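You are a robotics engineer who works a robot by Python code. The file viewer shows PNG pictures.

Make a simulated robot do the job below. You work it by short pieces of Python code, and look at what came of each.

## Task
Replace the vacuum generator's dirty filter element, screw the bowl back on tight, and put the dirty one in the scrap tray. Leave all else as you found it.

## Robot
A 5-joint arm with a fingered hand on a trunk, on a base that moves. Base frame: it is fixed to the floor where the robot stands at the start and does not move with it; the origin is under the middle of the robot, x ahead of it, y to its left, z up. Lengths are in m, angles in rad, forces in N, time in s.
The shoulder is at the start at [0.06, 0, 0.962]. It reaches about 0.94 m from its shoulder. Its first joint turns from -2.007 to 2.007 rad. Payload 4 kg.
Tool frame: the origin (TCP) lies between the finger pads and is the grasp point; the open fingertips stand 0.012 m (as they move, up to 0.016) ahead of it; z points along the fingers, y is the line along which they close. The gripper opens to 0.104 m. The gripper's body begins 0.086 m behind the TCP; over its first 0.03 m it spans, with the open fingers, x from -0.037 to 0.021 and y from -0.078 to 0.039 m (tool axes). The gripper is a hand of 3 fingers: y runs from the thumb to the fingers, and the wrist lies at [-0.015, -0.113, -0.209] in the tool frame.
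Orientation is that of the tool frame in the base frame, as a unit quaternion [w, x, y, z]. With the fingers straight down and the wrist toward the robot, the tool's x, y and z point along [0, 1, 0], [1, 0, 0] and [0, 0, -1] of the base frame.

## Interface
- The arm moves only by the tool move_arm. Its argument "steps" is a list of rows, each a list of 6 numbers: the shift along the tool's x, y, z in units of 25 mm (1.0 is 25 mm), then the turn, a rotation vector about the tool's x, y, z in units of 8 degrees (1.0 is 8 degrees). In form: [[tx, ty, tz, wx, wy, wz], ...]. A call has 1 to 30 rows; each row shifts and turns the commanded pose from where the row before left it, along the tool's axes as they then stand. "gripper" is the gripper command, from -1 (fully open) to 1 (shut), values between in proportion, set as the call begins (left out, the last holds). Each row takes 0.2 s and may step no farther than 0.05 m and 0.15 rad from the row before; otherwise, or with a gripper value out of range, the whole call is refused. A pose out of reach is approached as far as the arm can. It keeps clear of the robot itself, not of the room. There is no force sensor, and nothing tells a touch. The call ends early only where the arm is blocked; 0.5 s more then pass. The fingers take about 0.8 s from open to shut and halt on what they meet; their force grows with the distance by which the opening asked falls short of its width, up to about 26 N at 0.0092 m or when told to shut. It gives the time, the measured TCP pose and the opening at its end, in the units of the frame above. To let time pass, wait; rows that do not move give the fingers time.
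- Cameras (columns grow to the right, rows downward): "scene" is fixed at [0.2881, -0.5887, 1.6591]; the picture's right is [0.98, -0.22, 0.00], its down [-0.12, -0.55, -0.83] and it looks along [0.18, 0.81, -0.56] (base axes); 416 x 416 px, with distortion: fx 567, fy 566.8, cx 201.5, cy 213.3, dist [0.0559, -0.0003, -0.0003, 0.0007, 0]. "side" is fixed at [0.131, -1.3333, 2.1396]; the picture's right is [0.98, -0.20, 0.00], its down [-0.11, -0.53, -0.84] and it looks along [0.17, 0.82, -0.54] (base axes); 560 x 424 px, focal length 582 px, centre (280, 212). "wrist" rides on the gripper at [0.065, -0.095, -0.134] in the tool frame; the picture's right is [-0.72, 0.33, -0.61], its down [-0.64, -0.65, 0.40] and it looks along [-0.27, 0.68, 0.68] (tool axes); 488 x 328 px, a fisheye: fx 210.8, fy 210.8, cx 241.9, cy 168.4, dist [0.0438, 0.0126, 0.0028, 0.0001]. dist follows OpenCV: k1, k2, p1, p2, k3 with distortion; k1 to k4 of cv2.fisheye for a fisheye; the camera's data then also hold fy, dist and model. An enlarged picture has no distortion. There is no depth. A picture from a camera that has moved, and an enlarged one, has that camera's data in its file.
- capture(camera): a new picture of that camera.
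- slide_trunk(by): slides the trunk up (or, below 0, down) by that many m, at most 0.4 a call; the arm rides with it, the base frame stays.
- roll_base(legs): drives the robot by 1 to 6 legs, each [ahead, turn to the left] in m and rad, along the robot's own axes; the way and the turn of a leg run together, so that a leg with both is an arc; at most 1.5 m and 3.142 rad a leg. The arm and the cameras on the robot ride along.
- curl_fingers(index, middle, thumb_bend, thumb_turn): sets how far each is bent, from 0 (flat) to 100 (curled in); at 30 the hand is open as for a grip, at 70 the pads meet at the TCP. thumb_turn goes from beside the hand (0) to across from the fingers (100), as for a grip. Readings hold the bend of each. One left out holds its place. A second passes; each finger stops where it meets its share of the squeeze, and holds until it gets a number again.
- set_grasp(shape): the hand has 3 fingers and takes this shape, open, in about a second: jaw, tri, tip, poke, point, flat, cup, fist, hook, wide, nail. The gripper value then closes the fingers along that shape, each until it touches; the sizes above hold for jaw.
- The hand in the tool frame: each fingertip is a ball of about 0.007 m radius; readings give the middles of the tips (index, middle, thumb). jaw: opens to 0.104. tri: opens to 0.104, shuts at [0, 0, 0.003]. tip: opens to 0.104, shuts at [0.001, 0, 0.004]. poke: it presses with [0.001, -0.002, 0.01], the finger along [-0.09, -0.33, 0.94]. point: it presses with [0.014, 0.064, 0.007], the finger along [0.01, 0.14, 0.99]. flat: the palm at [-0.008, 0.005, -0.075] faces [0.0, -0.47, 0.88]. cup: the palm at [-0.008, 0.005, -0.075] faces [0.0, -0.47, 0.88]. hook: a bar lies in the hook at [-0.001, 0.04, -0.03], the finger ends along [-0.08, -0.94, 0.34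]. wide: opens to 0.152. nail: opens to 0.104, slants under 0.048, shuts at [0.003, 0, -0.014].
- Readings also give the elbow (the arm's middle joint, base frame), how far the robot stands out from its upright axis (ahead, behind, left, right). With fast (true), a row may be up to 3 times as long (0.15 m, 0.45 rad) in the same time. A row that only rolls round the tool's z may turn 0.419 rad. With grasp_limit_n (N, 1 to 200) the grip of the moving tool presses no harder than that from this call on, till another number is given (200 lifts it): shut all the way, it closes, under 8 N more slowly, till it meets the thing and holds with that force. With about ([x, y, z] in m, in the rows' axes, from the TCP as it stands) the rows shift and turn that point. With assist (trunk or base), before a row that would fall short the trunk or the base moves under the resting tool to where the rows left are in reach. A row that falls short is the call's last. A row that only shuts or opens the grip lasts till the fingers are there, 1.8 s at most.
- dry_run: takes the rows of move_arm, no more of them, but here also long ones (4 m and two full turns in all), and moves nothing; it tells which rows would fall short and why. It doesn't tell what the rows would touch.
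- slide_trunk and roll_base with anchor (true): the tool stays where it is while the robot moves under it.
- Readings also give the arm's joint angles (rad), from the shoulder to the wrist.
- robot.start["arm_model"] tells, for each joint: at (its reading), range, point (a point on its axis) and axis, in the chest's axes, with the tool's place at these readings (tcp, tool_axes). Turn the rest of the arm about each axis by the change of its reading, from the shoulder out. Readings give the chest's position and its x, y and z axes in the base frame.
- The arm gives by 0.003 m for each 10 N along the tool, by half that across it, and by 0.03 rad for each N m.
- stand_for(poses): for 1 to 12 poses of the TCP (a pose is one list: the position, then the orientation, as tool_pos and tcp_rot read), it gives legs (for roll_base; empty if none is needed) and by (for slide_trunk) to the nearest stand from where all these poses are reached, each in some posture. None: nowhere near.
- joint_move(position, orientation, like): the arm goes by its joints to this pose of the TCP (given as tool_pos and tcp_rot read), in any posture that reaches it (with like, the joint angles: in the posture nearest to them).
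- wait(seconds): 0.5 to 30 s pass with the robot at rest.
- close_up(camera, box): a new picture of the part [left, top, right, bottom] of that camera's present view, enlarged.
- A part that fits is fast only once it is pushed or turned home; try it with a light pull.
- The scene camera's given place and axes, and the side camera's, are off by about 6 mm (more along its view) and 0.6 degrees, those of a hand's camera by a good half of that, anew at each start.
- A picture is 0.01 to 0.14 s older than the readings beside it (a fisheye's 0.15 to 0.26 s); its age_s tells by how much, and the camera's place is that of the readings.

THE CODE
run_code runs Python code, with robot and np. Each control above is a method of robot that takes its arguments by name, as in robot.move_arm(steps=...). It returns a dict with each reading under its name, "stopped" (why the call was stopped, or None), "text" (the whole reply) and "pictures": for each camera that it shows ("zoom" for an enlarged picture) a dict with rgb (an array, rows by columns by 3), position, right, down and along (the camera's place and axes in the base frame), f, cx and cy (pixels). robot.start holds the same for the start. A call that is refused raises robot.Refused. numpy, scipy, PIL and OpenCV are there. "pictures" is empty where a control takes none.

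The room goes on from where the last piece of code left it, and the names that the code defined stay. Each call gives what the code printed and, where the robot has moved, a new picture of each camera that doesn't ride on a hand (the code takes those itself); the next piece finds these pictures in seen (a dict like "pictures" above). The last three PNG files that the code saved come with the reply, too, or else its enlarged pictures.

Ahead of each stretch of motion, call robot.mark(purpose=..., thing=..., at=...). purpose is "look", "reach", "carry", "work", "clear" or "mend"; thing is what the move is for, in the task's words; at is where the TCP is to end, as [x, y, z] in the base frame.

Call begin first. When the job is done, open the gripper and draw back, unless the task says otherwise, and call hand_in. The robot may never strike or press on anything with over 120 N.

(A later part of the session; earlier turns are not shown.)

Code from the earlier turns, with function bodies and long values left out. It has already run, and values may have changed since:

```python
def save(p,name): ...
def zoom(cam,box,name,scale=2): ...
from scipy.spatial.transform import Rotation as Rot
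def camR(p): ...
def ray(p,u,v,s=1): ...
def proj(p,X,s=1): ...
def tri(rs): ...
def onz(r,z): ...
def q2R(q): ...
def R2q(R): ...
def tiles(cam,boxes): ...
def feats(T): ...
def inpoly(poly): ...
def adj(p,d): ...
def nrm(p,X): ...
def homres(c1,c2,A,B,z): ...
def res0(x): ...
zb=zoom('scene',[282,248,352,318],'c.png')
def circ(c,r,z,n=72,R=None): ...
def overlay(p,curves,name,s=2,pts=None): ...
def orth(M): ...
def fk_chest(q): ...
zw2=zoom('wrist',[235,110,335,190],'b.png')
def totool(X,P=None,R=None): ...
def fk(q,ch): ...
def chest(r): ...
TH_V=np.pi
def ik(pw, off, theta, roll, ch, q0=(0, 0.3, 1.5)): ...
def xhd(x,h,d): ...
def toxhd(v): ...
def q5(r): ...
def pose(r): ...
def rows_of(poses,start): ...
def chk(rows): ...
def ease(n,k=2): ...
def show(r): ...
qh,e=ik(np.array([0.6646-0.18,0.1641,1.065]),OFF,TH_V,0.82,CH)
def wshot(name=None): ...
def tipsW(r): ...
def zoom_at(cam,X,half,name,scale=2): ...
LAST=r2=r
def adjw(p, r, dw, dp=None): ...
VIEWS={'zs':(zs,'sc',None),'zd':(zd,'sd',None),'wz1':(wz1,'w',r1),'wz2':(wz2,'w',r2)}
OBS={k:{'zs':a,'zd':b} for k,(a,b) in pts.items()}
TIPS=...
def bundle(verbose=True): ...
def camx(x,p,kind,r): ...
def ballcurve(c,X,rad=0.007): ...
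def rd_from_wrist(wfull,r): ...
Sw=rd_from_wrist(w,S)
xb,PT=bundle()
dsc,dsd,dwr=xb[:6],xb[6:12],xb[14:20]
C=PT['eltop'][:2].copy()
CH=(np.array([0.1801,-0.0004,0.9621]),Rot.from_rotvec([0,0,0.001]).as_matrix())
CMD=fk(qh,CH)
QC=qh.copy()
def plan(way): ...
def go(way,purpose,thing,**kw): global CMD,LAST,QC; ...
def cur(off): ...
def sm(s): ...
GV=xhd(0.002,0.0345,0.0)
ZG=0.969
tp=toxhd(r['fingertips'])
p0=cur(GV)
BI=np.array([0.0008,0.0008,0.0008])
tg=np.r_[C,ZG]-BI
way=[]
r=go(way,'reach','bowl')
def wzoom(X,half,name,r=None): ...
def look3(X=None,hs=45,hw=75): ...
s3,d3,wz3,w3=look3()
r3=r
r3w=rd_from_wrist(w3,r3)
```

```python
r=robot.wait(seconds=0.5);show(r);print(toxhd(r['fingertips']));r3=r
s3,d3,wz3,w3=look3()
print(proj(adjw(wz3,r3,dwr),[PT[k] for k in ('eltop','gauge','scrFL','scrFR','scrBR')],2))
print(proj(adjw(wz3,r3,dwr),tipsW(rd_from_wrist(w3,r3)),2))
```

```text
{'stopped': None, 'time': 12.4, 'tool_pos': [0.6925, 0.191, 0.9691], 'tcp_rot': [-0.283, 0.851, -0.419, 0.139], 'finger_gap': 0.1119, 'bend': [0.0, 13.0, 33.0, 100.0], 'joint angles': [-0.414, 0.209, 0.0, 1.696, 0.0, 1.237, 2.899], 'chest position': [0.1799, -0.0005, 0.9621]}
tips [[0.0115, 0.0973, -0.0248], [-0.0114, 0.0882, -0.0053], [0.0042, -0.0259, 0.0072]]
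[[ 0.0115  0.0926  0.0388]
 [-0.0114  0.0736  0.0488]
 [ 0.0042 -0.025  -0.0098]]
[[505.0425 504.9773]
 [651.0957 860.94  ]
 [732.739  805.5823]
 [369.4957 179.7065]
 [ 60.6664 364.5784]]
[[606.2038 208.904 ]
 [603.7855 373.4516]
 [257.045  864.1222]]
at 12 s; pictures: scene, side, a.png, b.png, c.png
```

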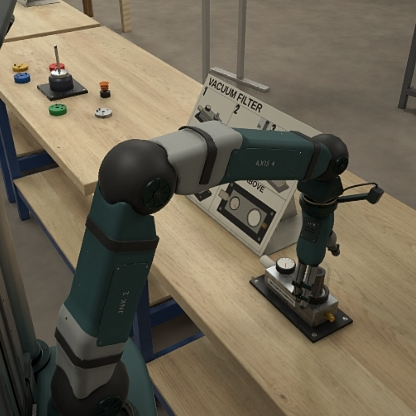

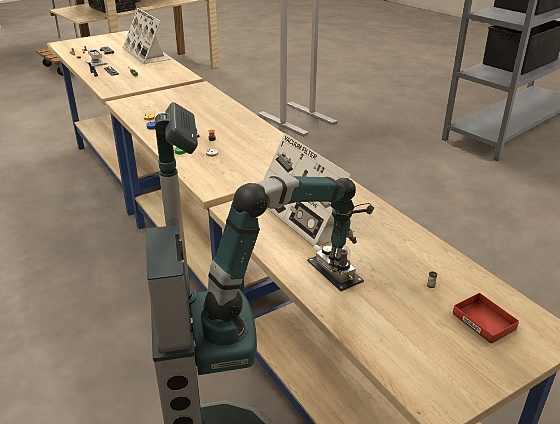

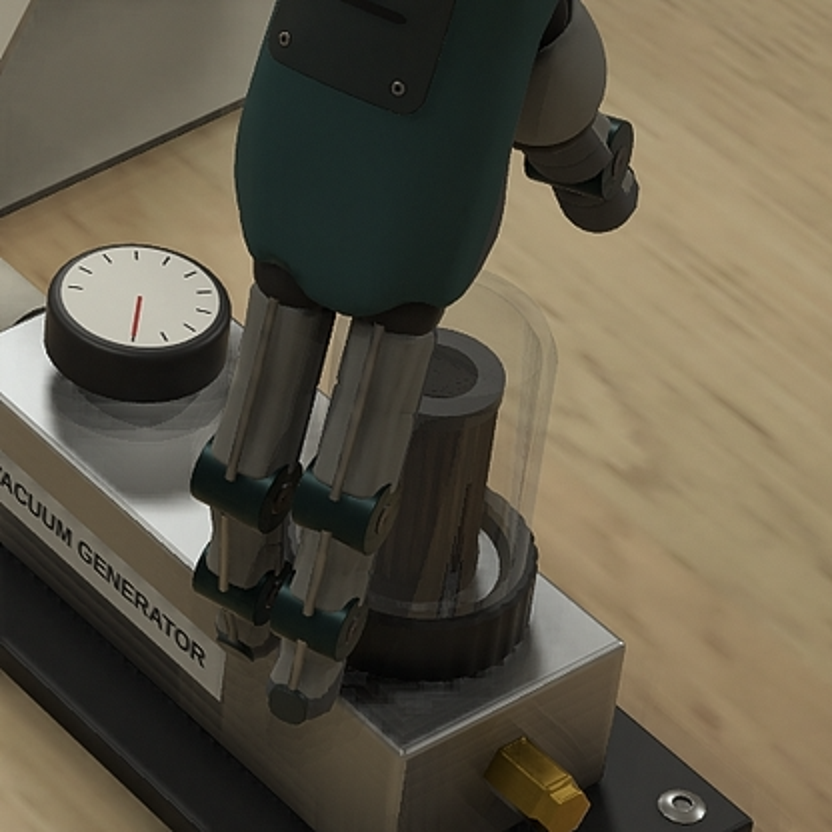

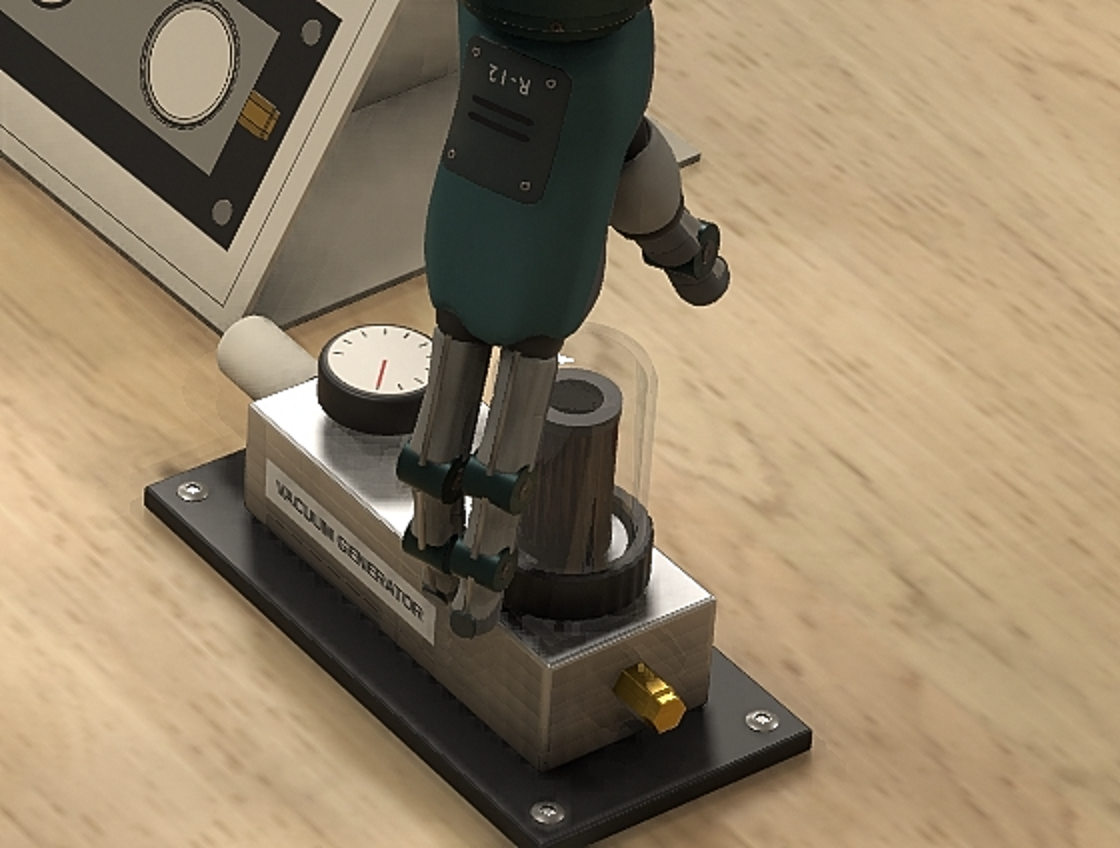

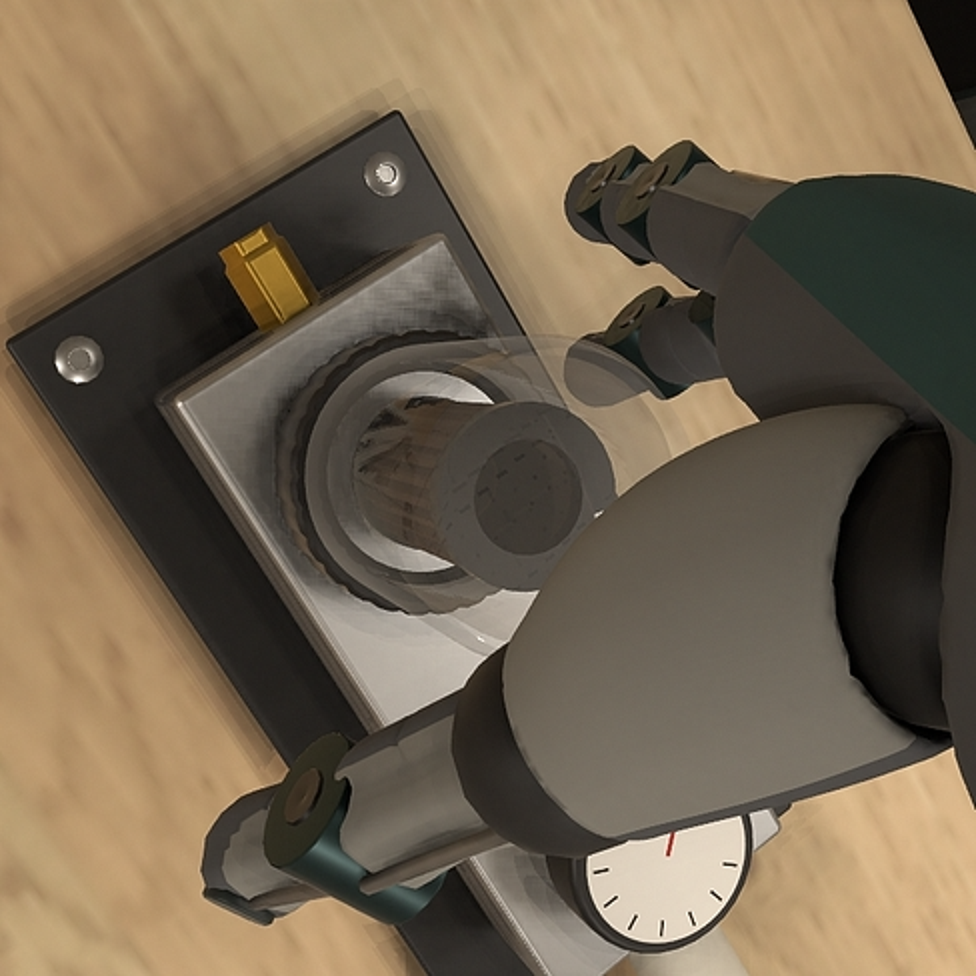

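```python
VIEWS['wz3']=(wz3,'w',r3)
for k,u in dict(eltop=(528,497),gauge=(668,856),scrFR=(384,173),scrBR=(79,359),topBR=(176,400),topFR=(443,235)).items(): OBS[k]['wz3']=u
for k in OBS: OBS[k].pop('wz1',None)
VIEWS.pop('wz1');OBS.pop('scrBL');OBS.pop('topBL')
r3w=rd_from_wrist(w3,r3)
TIPS[6:]=[(zw2,'w',Sw,{0:(135,612),1:(235,708)}),(wz3,'w',r3w,{0:(603,203),1:(600,371)})]
xb2,PT2=bundle()
print(r3w['tool_pos'],r3['tool_pos'])
c=camx(xb2,s3,'sc',r3);overlay(c,[ballcurve(c,X) for X in tipsW(r3)],'a.png')
c=camx(xb2,wz3,'w',r3);overlay(c,[ballcurve(c,X) for X in tipsW(r3w)]+[circ(PT2['eltop'],.0138,PT2['eltop'][2])],'b.png')
for rr in (r3,r3w): print(toxhd(totool(PT2['eltop'],*pose(rr))))
```

```text
scene [ 0.0062  0.0053 -0.0012 -0.0033  0.0086  0.0123] side [ 0.0062 -0.0009 -0.0001  0.0055 -0.0016 -0.    ] bench [0.8596 0.8598] 
wrist [ 0.0016 -0.0027 -0.0037 -0.0026 -0.001   0.0007] 
 [[ 0.0006 -0.0002  0.0002 -0.0013 -0.0016  0.0008]
 [ 0.0021 -0.0004 -0.0003 -0.0007 -0.0026 -0.0001]]
scrFL [0.5854 0.2754 0.8679] [0.0006 0.001  0.0011]
scrFR [0.6478 0.1084 0.868 ] [0.0006 0.0008 0.001 ]
scrBR [0.7207 0.1356 0.8683] [0.0007 0.0008 0.001 ]
topFR [0.6509 0.1255 0.9073] [0.0006 0.0007 0.0009]
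topBR [0.7071 0.1461 0.907 ] [0.0006 0.0007 0.0009]
topFL [0.5991 0.2636 0.9072] [0.0005 0.0009 0.001 ]
gauge [0.6361 0.2498 0.9281] [0.0005 0.0008 0.0008]
eltop [0.667  0.1677 0.9697] [0.0005 0.0006 0.0008]
plFR [0.6418 0.094  0.8611] [0.0014 0.003  0.0032]
newtop [0.9527 0.0646 0.9083] [0.0012 0.0012 0.0013]
[-0.  -0.   0.3  0.1 -0.1  0.2  0.5  0.6  0.  -0.1  0.7 -0.1  0.8  0.8 -0.1  0.1 -0.1 -0.2  0.1  0.3 -0.3  0.1  0.1 -0.9 -1.1  0.4 -0.5 -0.2 -0.3
 -1.  -0.3  0.5 -0.3 -0.2 -0.3 -0.5  0.1 -0.5 -0.5  0.3  0.2 -0.2  0.2  0.1  0.1 -0.3 -0.4  0.1 -0.  -0.3 -0.2 -0.4 -0.4  0.5  0.5 -0.3 -0.   0.1
 -0.4  0.3  0.4 -0.3 -0.1  0.   0.  -0.1 -0.5  1.   0.3  0.6 -0.2 -1.3 -0.6  0.5 -0.1  0.2 -0.6 -1.8  0.7  0.   2.2  0.   0.8 -0.2  3.6 -0.2  0.5
  0.3  1.3  0.2  0.2 -0.2 -0.   0.3  0.5  0.4  0.  -0.3 -1.3  0.4  0.   0.7  0.8  0.5  1.  -0.5  0.5 -0.9 -1.2 -0.6 -0.3  0.2  0.9 -0.4  0.4 -0.7
 -0.8  0.4  3.5 -0.6 -0.5 -0.4 -1.3 -0.1]
[np.float64(0.6917835633275227), np.float64(0.19249145137462942), np.float64(0.970149338278389)] [0.6925, 0.191, 0.9691]
[ 0.0029  0.0344 -0.0005]
[0.0046 0.0347 0.0006]
at 12 s; pictures: a.png, b.png
```

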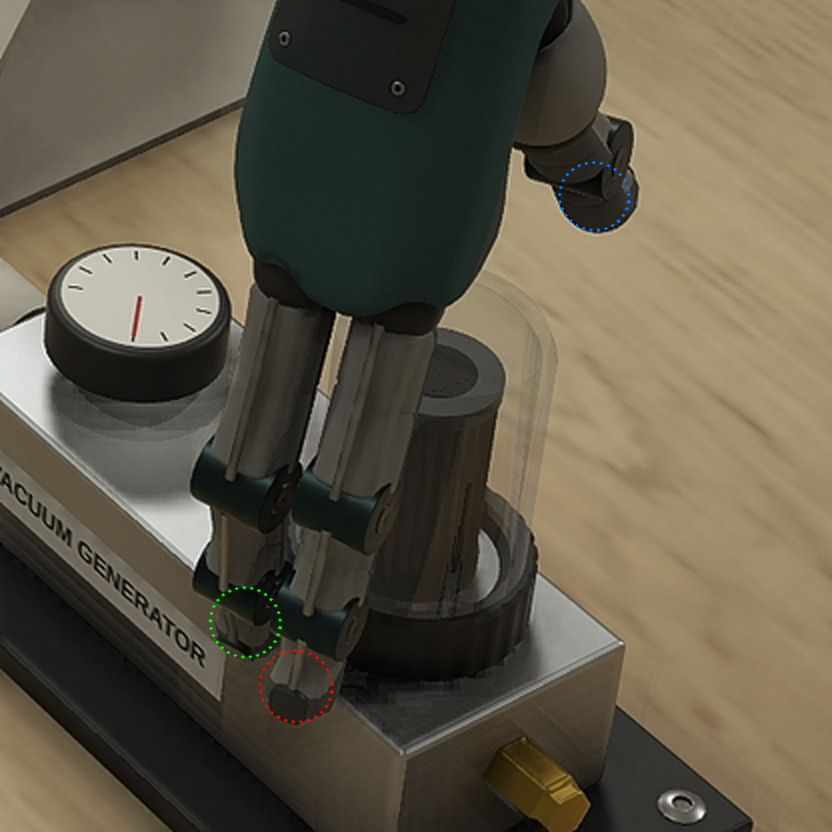

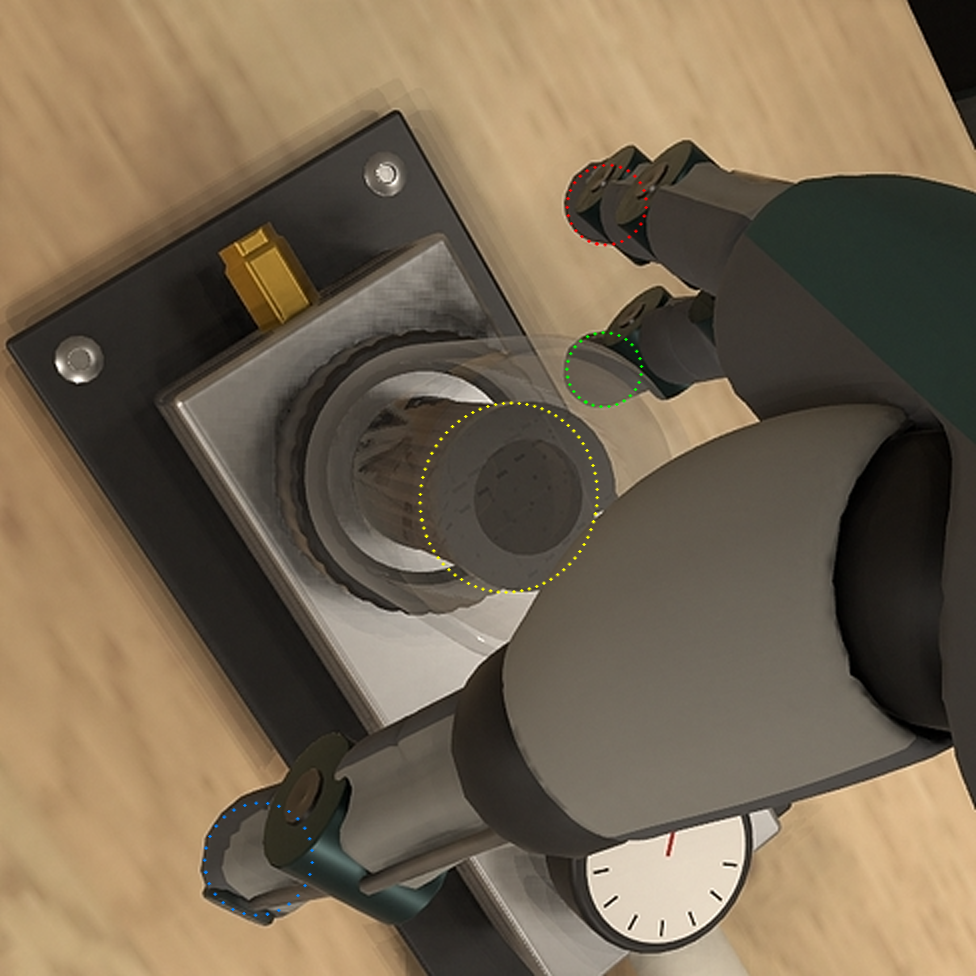

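```python
xb,PT=xb2,PT2;dsc,dsd,dwr=xb[:6],xb[6:12],xb[14:20]
def tipinfo(r):
    tp=toxhd(r['fingertips']);print(r['time'],'bend',r['bend'],'xhd',(tp*1000).round(1).tolist(),'radial',((np.hypot(tp[:,0]-.002,tp[:,1]-.0345))*1000).round(1))
robot.mark(purpose='reach',thing='bowl',at=[float(v) for v in CMD[0]])
r=robot.curl_fingers(index=30,middle=32,thumb_bend=88);tipinfo(r)
r=robot.wait(seconds=0.8);tipinfo(r);show(r);r4=LAST=r
s4,d4,wz4,w4=look3()
```

```text
13.7 bend [19.0, 21.0, 84.0, 98.0] xhd [[7.0, 62.4, 41.1], [-11.8, 58.9, 45.9], [8.9, 3.6, 3.0]] radial [28.4 28.1 31.6]
14.5 bend [17.0, 19.0, 90.0, 77.0] xhd [[7.7, 65.3, 41.1], [-12.8, 62.0, 46.6], [10.9, 10.0, 1.7]] radial [31.3 31.3 26.1]
{'stopped': None, 'time': 14.5, 'tool_pos': [0.6935, 0.1932, 0.9683], 'tcp_rot': [-0.276, 0.856, -0.417, 0.13], 'finger_gap': 0.0527, 'bend': [17.0, 19.0, 90.0, 77.0], 'joint angles': [-0.414, 0.227, 0.0, 1.676, 0.0, 1.264, 2.892], 'chest position': [0.1807, 0.0009, 0.9619]}
tips [[0.0077, 0.0769, -0.0065], [-0.0128, 0.0776, -0.0001], [0.0109, 0.009, -0.0046]]
at 14 s; pictures: scene, side, a.png, b.png, c.png
```

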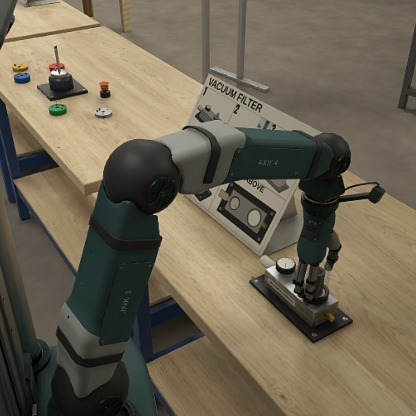

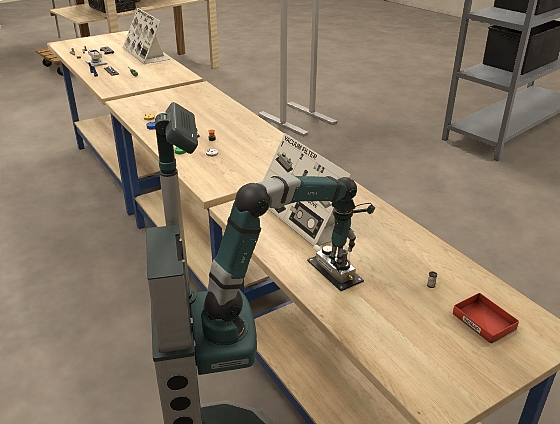

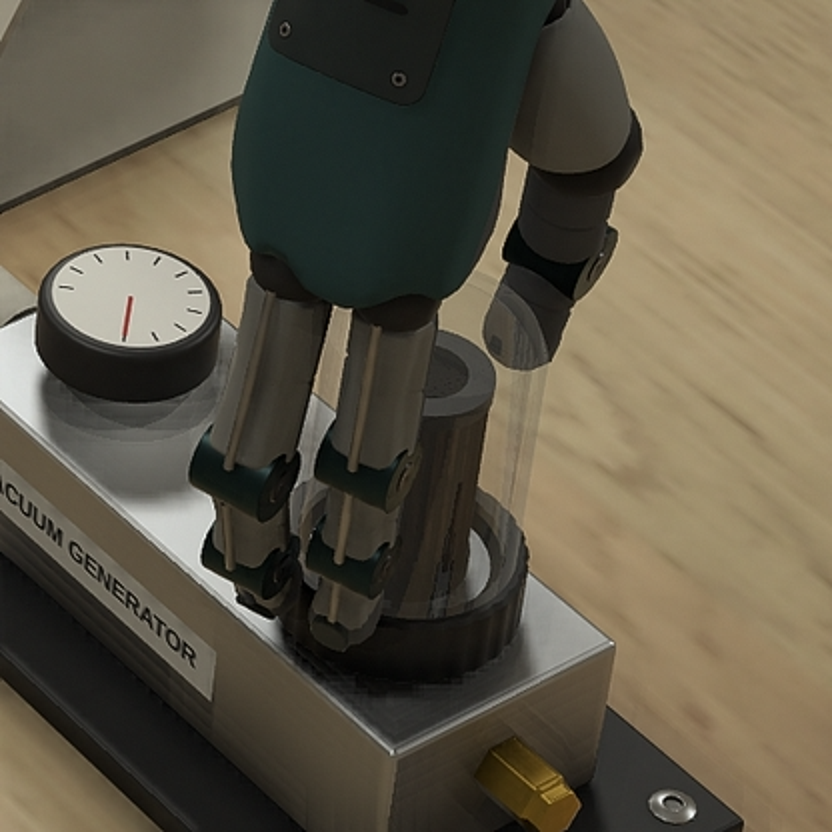

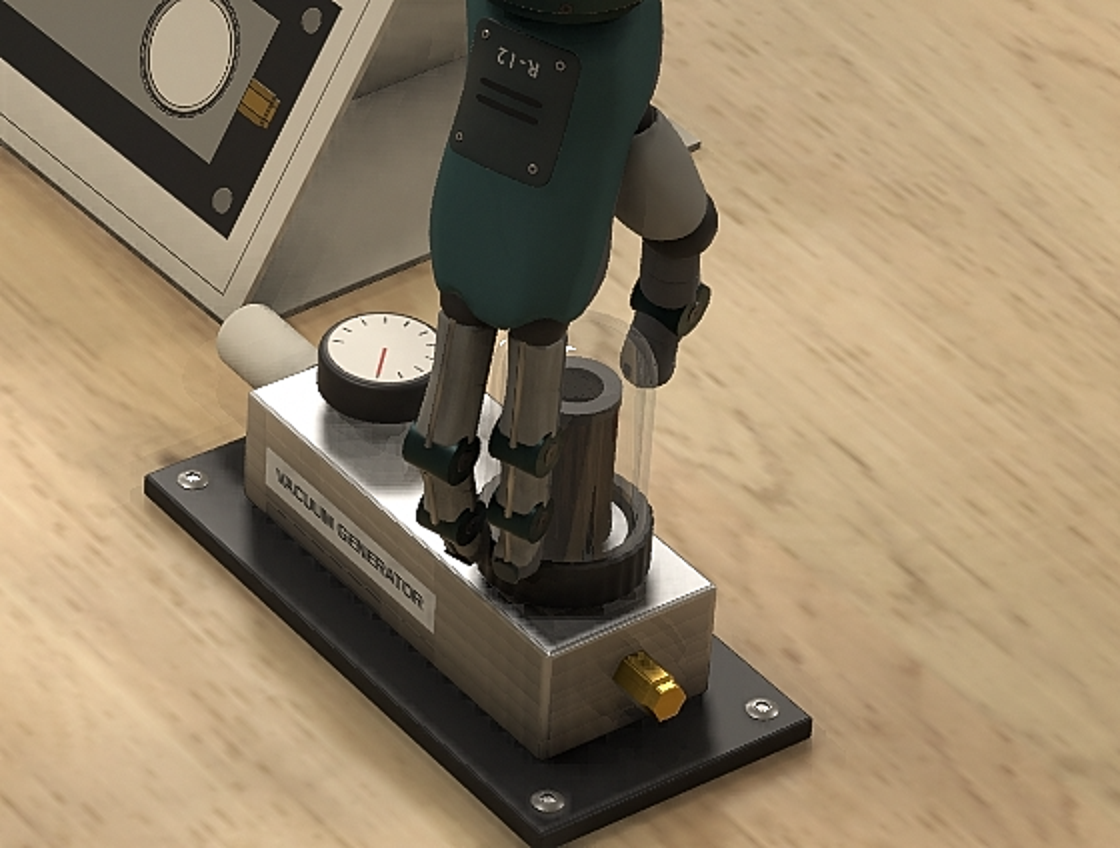

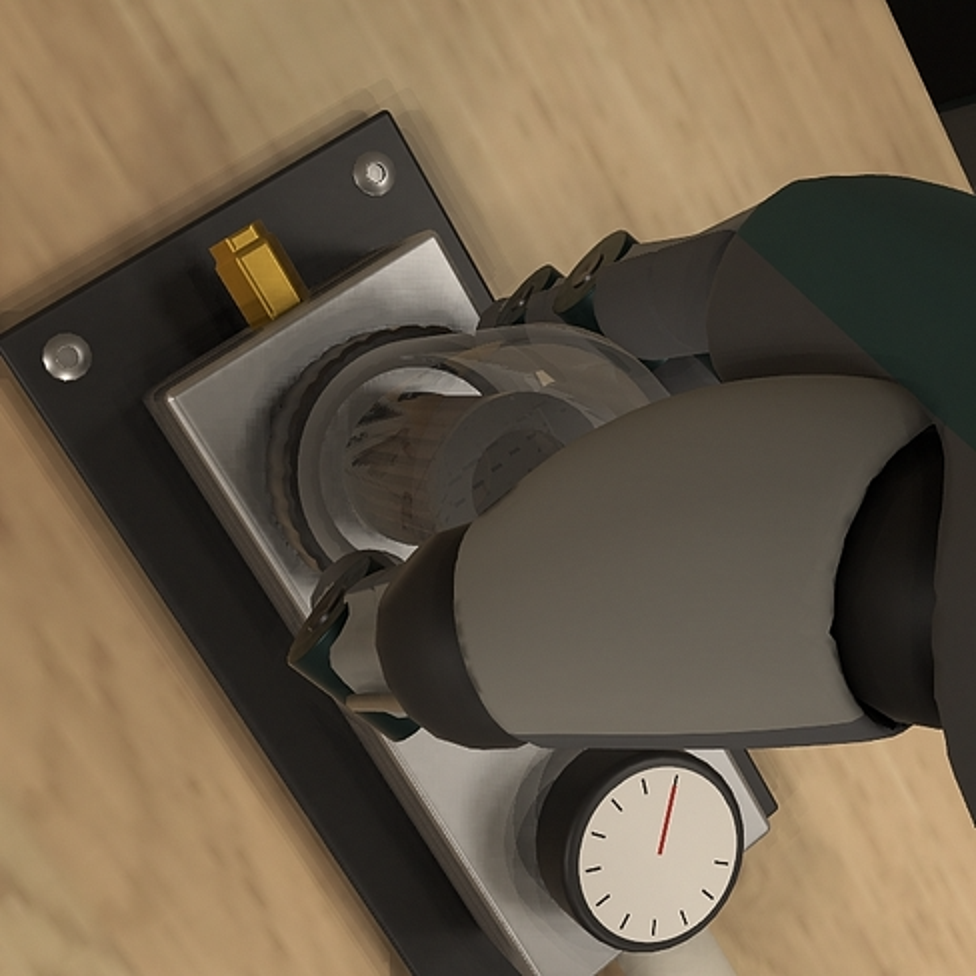

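```python
import time
BOX=[282,248,352,318]
def screw(r_to,dz,purpose='work',thing='bowl',step=0.145,dxy=(0,0),off=None,**kw):
    off=GV if off is None else off
    p0=cur(off);r0=QC[4];n=int(np.ceil(abs(r_to-r0)/step))+1
    return go([(p0+np.array([dxy[0],dxy[1],dz])*s,off,TH_V,r0+(r_to-r0)*s) for s in ease(n)],purpose,thing,**kw)
def bowlview(name='a.png',dz=0):
    z=zoom('scene',BOX,name);c=adj(z,dsc)
    overlay(c,[circ(C,.0255,.9082+dz,48),circ(C,.019,.9825+dz,48)],name);return z
C=PT['eltop'][:2].copy()
r=screw(0.3,0.0012);tipinfo(r);time.sleep(0.3)
zb5=bowlview('a.png');overlay(adj(zb,dsc),[circ(C,.0255,.9082,48),circ(C,.019,.9825,48)],'b.png')
wz5,w5=wzoom(np.r_[C,.955],75,'c.png');r5=r
```

```text
t 18.7 (19, np.float64(0.004916203419796384), np.float64(0.1423673849658807)) err mm [-1.8 -0.8 -1.7] rot [ 0.001 -0.005 -0.003] q [-0.339  0.199  1.714  1.225  0.3  ] dq [-0.002 -0.009  0.015 -0.009  0.   ] gap 0.0517 [17.0, 22.0, 100.0, 69.0]
18.7 bend [17.0, 22.0, 100.0, 69.0] xhd [[3.1, 66.0, 40.7], [-18.8, 57.0, 45.6], [18.6, 15.4, 0.6]] radial [31.5 30.7 25.3]
at 19 s; pictures: scene, side, a.png, b.png, c.png
```

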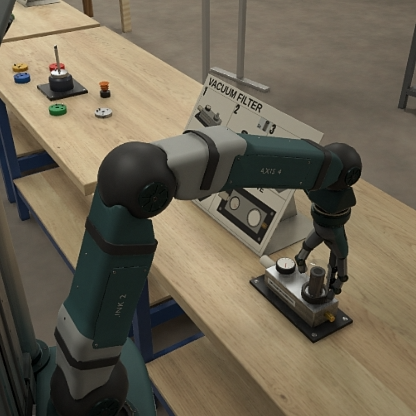

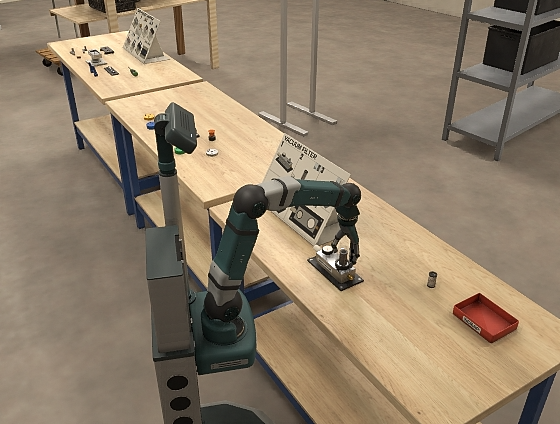

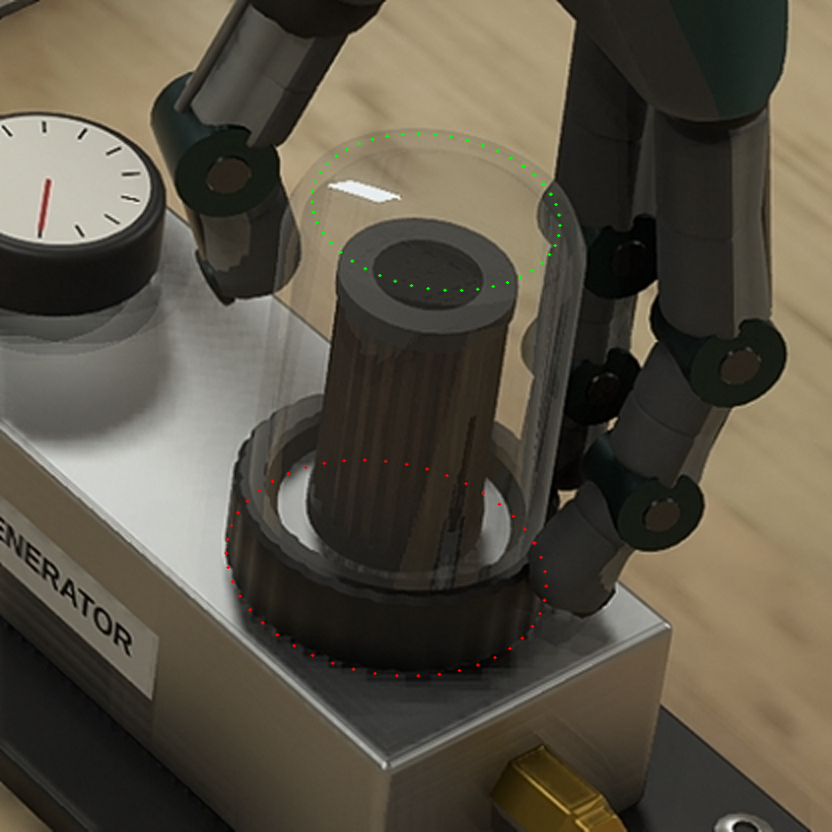

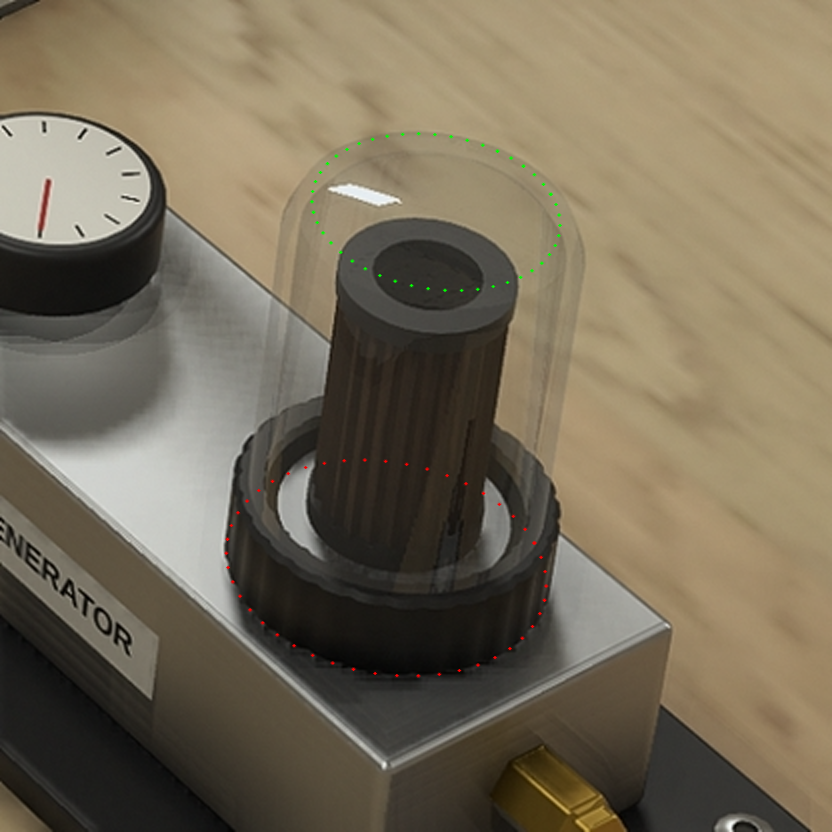

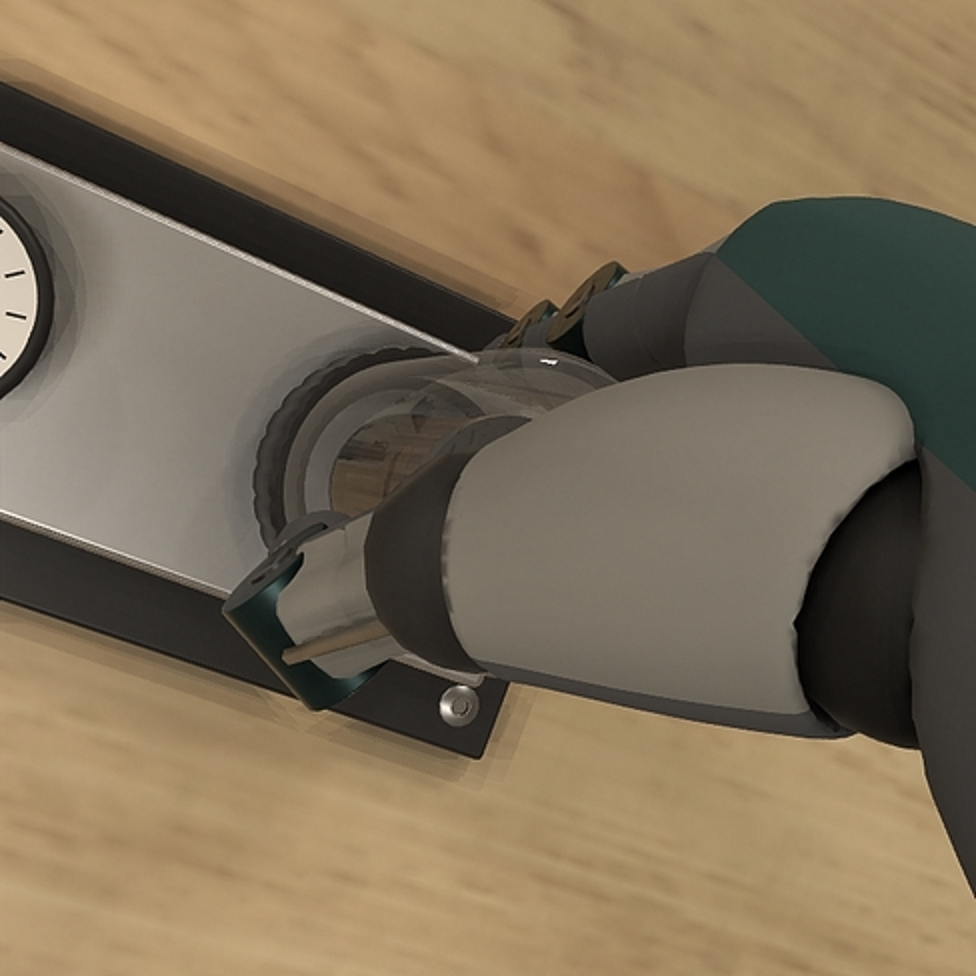

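```python
r=screw(-2.9,0.0014);tipinfo(r);time.sleep(0.3)
zb6=bowlview('a.png');r6=r
wz6,w6=wzoom(np.r_[C,.955],75,'c.png')
def hl(z):
    g=z['rgb'].astype(float).mean(2)[60:130,150:220];m=g>190
    return (np.argwhere(m).mean(0)+[60,150]).round(2),int(m.sum())
print(hl(zb),hl(zb5),hl(zb6), proj(adj(zb,dsc),[np.r_[C,.98],np.r_[C,.981]]))
```

```text
t 24.0 (24, np.float64(0.004983028520587667), np.float64(0.14430763359329346)) err mm [ 1.9  1.6 -1.2] rot [-0.007  0.014 -0.001] q [-0.412  0.244  1.648  1.264 -2.901] dq [-0.002  0.015 -0.02   0.019 -0.001] gap 0.0513 [17.0, 21.0, 100.0, 69.0]
24.0 bend [17.0, 21.0, 100.0, 69.0] xhd [[4.8, 66.4, 41.0], [-17.3, 57.1, 45.3], [18.6, 15.4, 0.6]] radial [32.  29.7 25.3]
(array([ 96.9 , 182.04]), 164) (array([ 95.12, 181.89]), 167) (array([ 93.36, 185.42]), 130) [[216.47   111.181 ]
 [216.8183 108.7019]]
at 24 s; pictures: scene, side, a.png, c.png
```

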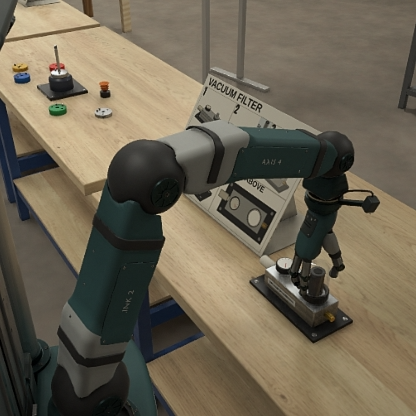

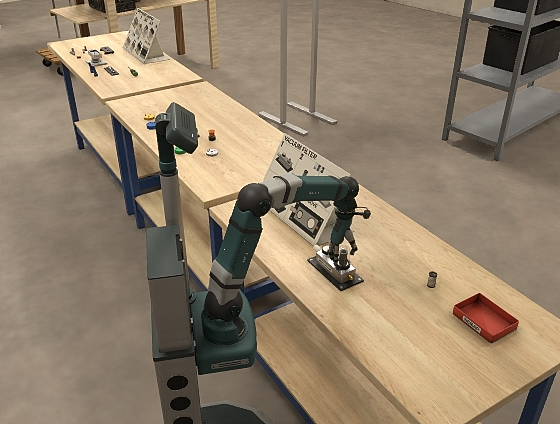

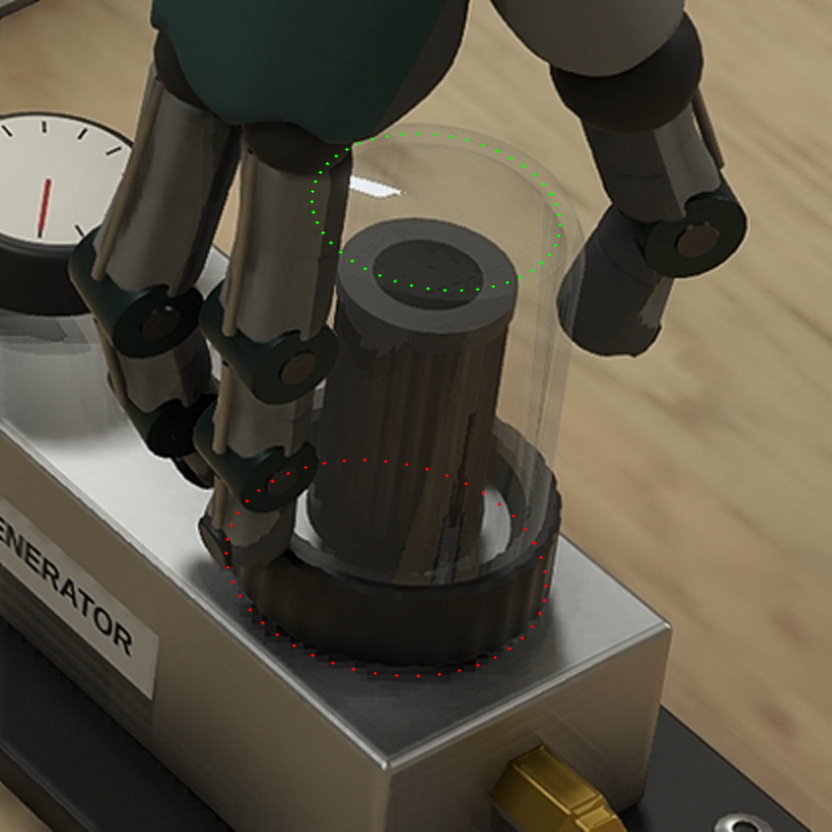

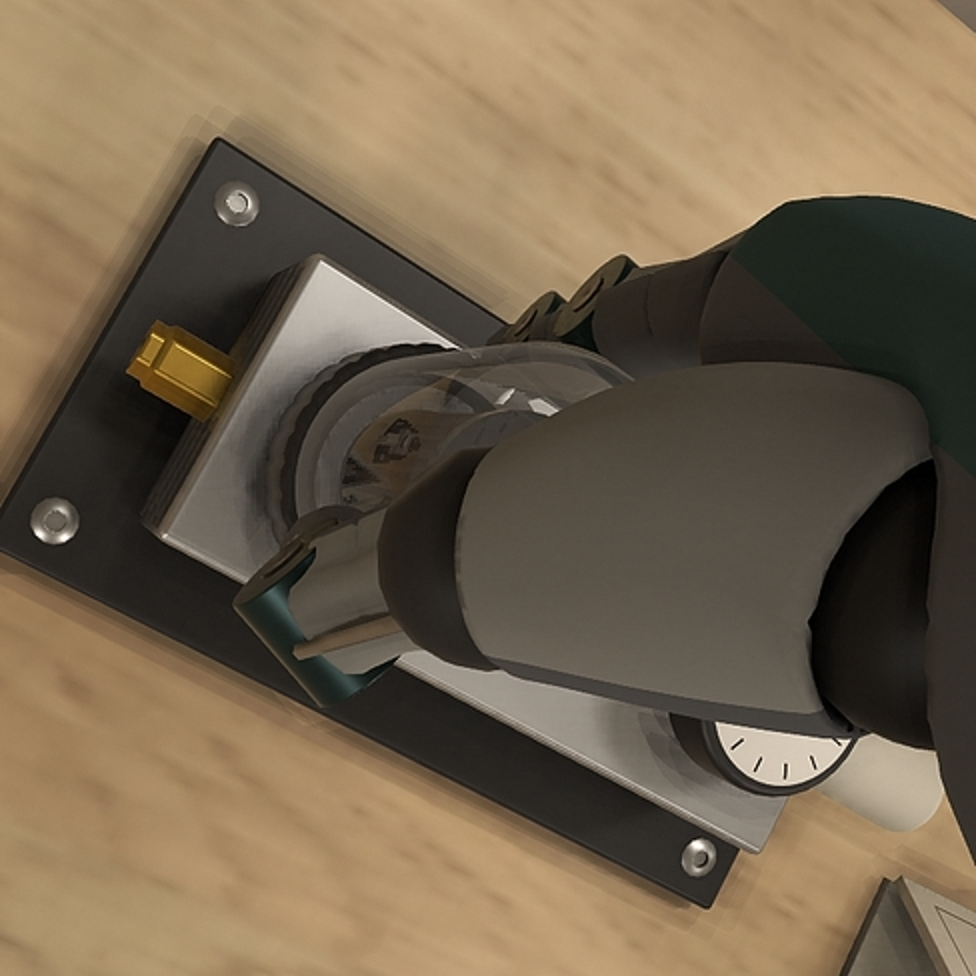

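```python
def regrip(roll,z,off_new=None,lim=None,step=0.28,opened=False):
    global GV
    if not opened:
        robot.mark(purpose='work',thing='bowl',at=[float(v) for v in CMD[0]])
        r=robot.curl_fingers(index=9,middle=12,thumb_bend=74);tipinfo(r)
        tp=toxhd(r['fingertips']);assert (np.hypot(tp[:,0]-.003,tp[:,1]-.0345)>0.034).all()
    if off_new is not None: GV=off_new
    p0=cur(GV);tg=np.r_[C,z]-BI;r0=QC[4];n=int(np.ceil(abs(roll-r0)/step))+2
    kw={} if lim is None else {'grasp_limit_n':lim}
    r=go([(p0+(tg-p0)*s,GV,TH_V,r0+(roll-r0)*s) for s in ease(n,3)],'work','bowl',fast=True,**kw);tipinfo(r)
    return r
BI=np.array([0.0003,0.0008,0.0005])
r=regrip(2.9,ZG+0.0017,xhd(0.004,0.0345,0),lim=12)
r=robot.curl_fingers(index=24,middle=26,thumb_bend=82);tipinfo(r)
r=robot.wait(seconds=0.5);tipinfo(r);show(r);r7=LAST=r
zb7=bowlview('a.png');print(hl(zb7))
```

```text
25.2 bend [10.0, 12.0, 82.0, 75.0] xhd [[10.3, 77.4, 39.8], [-10.5, 74.0, 50.3], [36.1, -6.8, -4.9]] radial [43.7 41.5 53.6]
t 30.2 (23, np.float64(0.009940472587959253), np.float64(0.2873709606942427)) err mm [ 0.2 -0.1 -0.8] rot [-0.001  0.002 -0.002] q [-0.414  0.202  1.707  1.234  2.899] dq [-0.001 -0.002  0.005 -0.001 -0.001] gap 0.102 [6.0, 12.0, 33.0, 74.0]
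30.2 bend [6.0, 12.0, 33.0, 74.0] xhd [[10.7, 79.6, 40.8], [-10.5, 74.0, 50.3], [37.9, -20.0, -12.4]] radial [45.9 41.5 65.2]
31.4 bend [20.0, 21.0, 76.0, 79.0] xhd [[8.2, 60.9, 40.3], [-11.8, 58.0, 45.8], [37.1, -5.4, -5.7]] radial [27.1 27.2 53.1]
31.9 bend [20.0, 22.0, 84.0, 62.0] xhd [[6.9, 58.3, 39.9], [-11.3, 56.7, 45.9], [34.6, 4.9, -1.5]] radial [24.3 25.8 44. ]
{'stopped': None, 'time': 31.9, 'tool_pos': [0.6875, 0.1884, 0.9689], 'tcp_rot': [-0.28, 0.852, -0.419, 0.137], 'finger_gap': 0.0585, 'bend': [20.0, 22.0, 84.0, 62.0], 'joint angles': [-0.412, 0.201, 0.0, 1.707, 0.0, 1.244, 2.896], 'chest position': [0.1797, -0.0006, 0.962]}
tips [[0.0069, 0.0706, -0.0032], [-0.0113, 0.0729, 0.0026], [0.0346, 0.003, -0.0042]]
code26:7: RuntimeWarning: Mean of empty slice.
  return (np.argwhere(m).mean(0)+[60,150]).round(2),int(m.sum())
numpy/_core/_methods.py:136: RuntimeWarning: invalid value encountered in divide
  ret = um.true_divide(
(array([nan, nan]), 0)
at 32 s; pictures: scene, side, a.png
```

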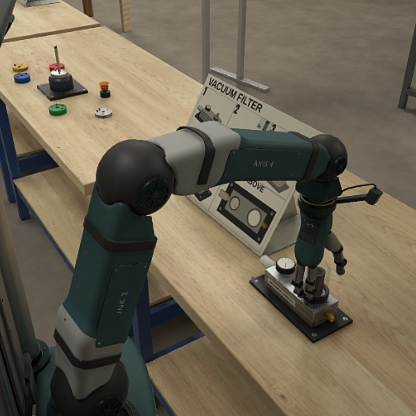

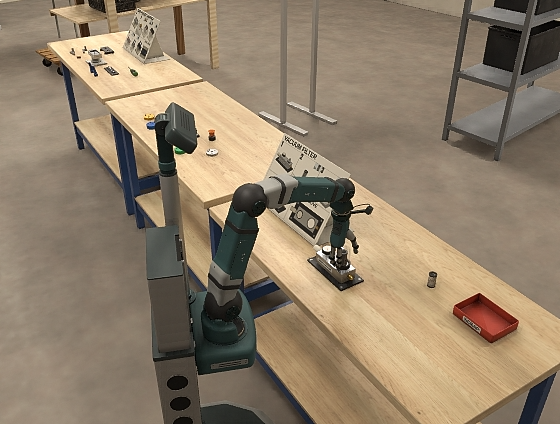

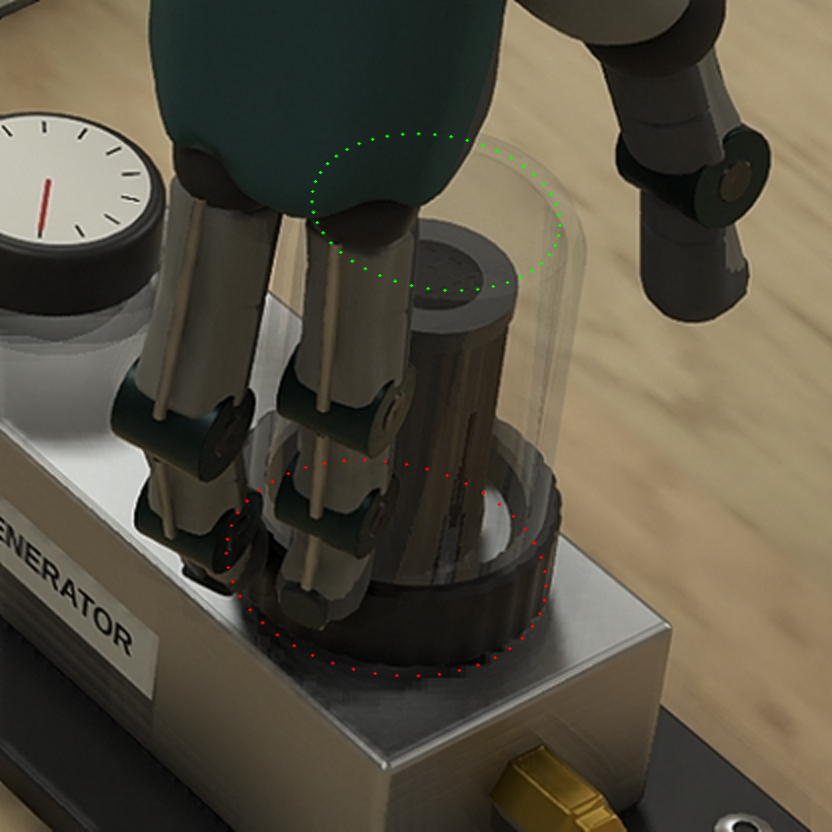

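```python
robot.mark(purpose='mend',thing='bowl',at=[float(v) for v in CMD[0]])
r=robot.curl_fingers(index=14,middle=16,thumb_bend=76,thumb_turn=100);tipinfo(r)
r=robot.wait(seconds=0.5);tipinfo(r);show(r)
```

```text
33.2 bend [13.0, 16.0, 33.0, 61.0] xhd [[8.5, 70.4, 41.4], [-11.8, 65.9, 47.4], [38.5, -7.3, -5.1]] radial [36.5 34.3 55.5]
33.7 bend [14.0, 16.0, 77.0, 62.0] xhd [[8.3, 70.6, 40.2], [-10.9, 67.3, 47.7], [38.9, -11.2, -7.7]] radial [36.7 35.2 58.8]
{'stopped': None, 'time': 33.7, 'tool_pos': [0.6924, 0.191, 0.9705], 'tcp_rot': [-0.284, 0.851, -0.418, 0.14], 'finger_gap': 0.0842, 'bend': [14.0, 16.0, 77.0, 62.0], 'joint angles': [-0.414, 0.204, 0.0, 1.703, 0.0, 1.234, 2.896], 'chest position': [0.1796, -0.0008, 0.9626]}
tips [[0.0083, 0.0806, -0.0104], [-0.0109, 0.0824, -0.0024], [0.0389, -0.0136, 0.0006]]
at 34 s; pictures: scene, side
```

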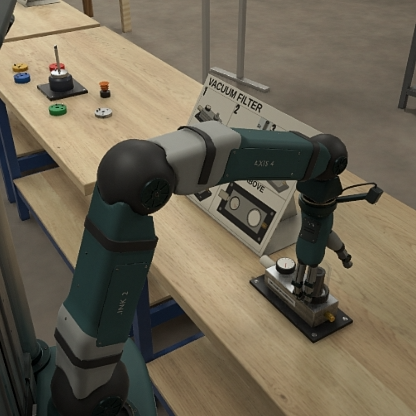

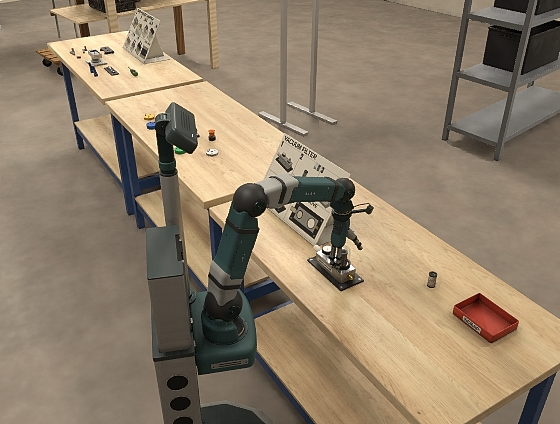

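```python
r=robot.curl_fingers(thumb_turn=100);tipinfo(r)
r=robot.wait(seconds=0.5);tipinfo(r);print(r['text'])
```

```text
35.0 bend [13.0, 16.0, 79.0, 65.0] xhd [[9.4, 69.6, 40.8], [-10.9, 67.3, 47.7], [38.1, -10.1, -8.0]] radial [35.9 35.2 57.4]
35.5 bend [12.0, 16.0, 76.0, 63.0] xhd [[9.6, 71.1, 41.8], [-10.9, 67.3, 47.7], [35.7, -9.4, -6.7]] radial [37.3 35.2 55.4]
time: 35.5
tool_pos: [0.6924, 0.1911, 0.9705]
tcp_rot: [-0.284, 0.851, -0.418, 0.14]
finger_gap: 0.0826
shape: fingers
bend: [12.0, 16.0, 76.0, 63.0]
fingertips: [[0.0096, 0.0819, -0.0094], [-0.0109, 0.0824, -0.0024], [0.0357, -0.0116, 0.0003]]
joint angles: [-0.414, 0.204, 0.0, 1.703, 0.0, 1.234, 2.896]
elbow: [0.3365, 0.0435, 1.2861]
trunk travel left (down, up): [-0.475, 0.515]
robot x, y, heading: [0.1791, -0.001, -0.005]
stands out: [0.568, 0.286, 0.326, 0.326]
chest position: [0.1796, -0.0008, 0.9626]
chest axes: [[1.0, -0.0013, 0.0], [0.0013, 1.0, -0.0001], [0.0, 0.0001, 1.0]]
at 35 s; pictures: scene, side
```

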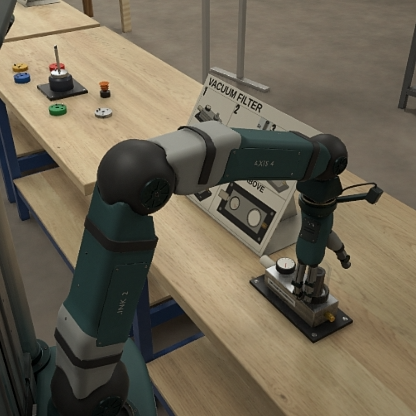

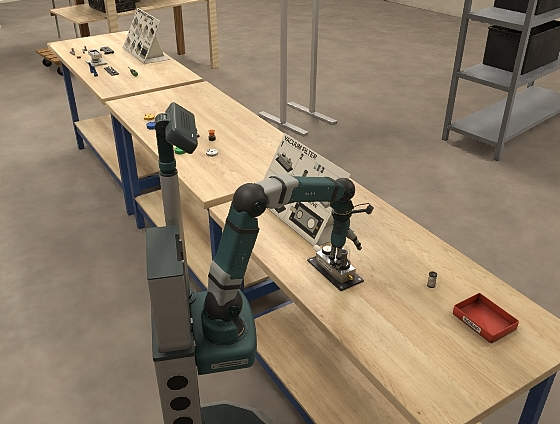

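```python
r=robot.wait(seconds=1.0);tipinfo(r)
wzt=zoom('wrist',[170,90,370,290],'a.png');zoom_at('scene',np.r_[C,1.0],50,'b.png');
```

```text
36.5 bend [13.0, 16.0, 76.0, 81.0] xhd [[9.1, 69.9, 40.9], [-10.9, 67.3, 47.7], [30.5, -14.0, -6.7]] radial [36.2 35.2 56.3]
at 36 s; pictures: scene, side, a.png, b.png
```

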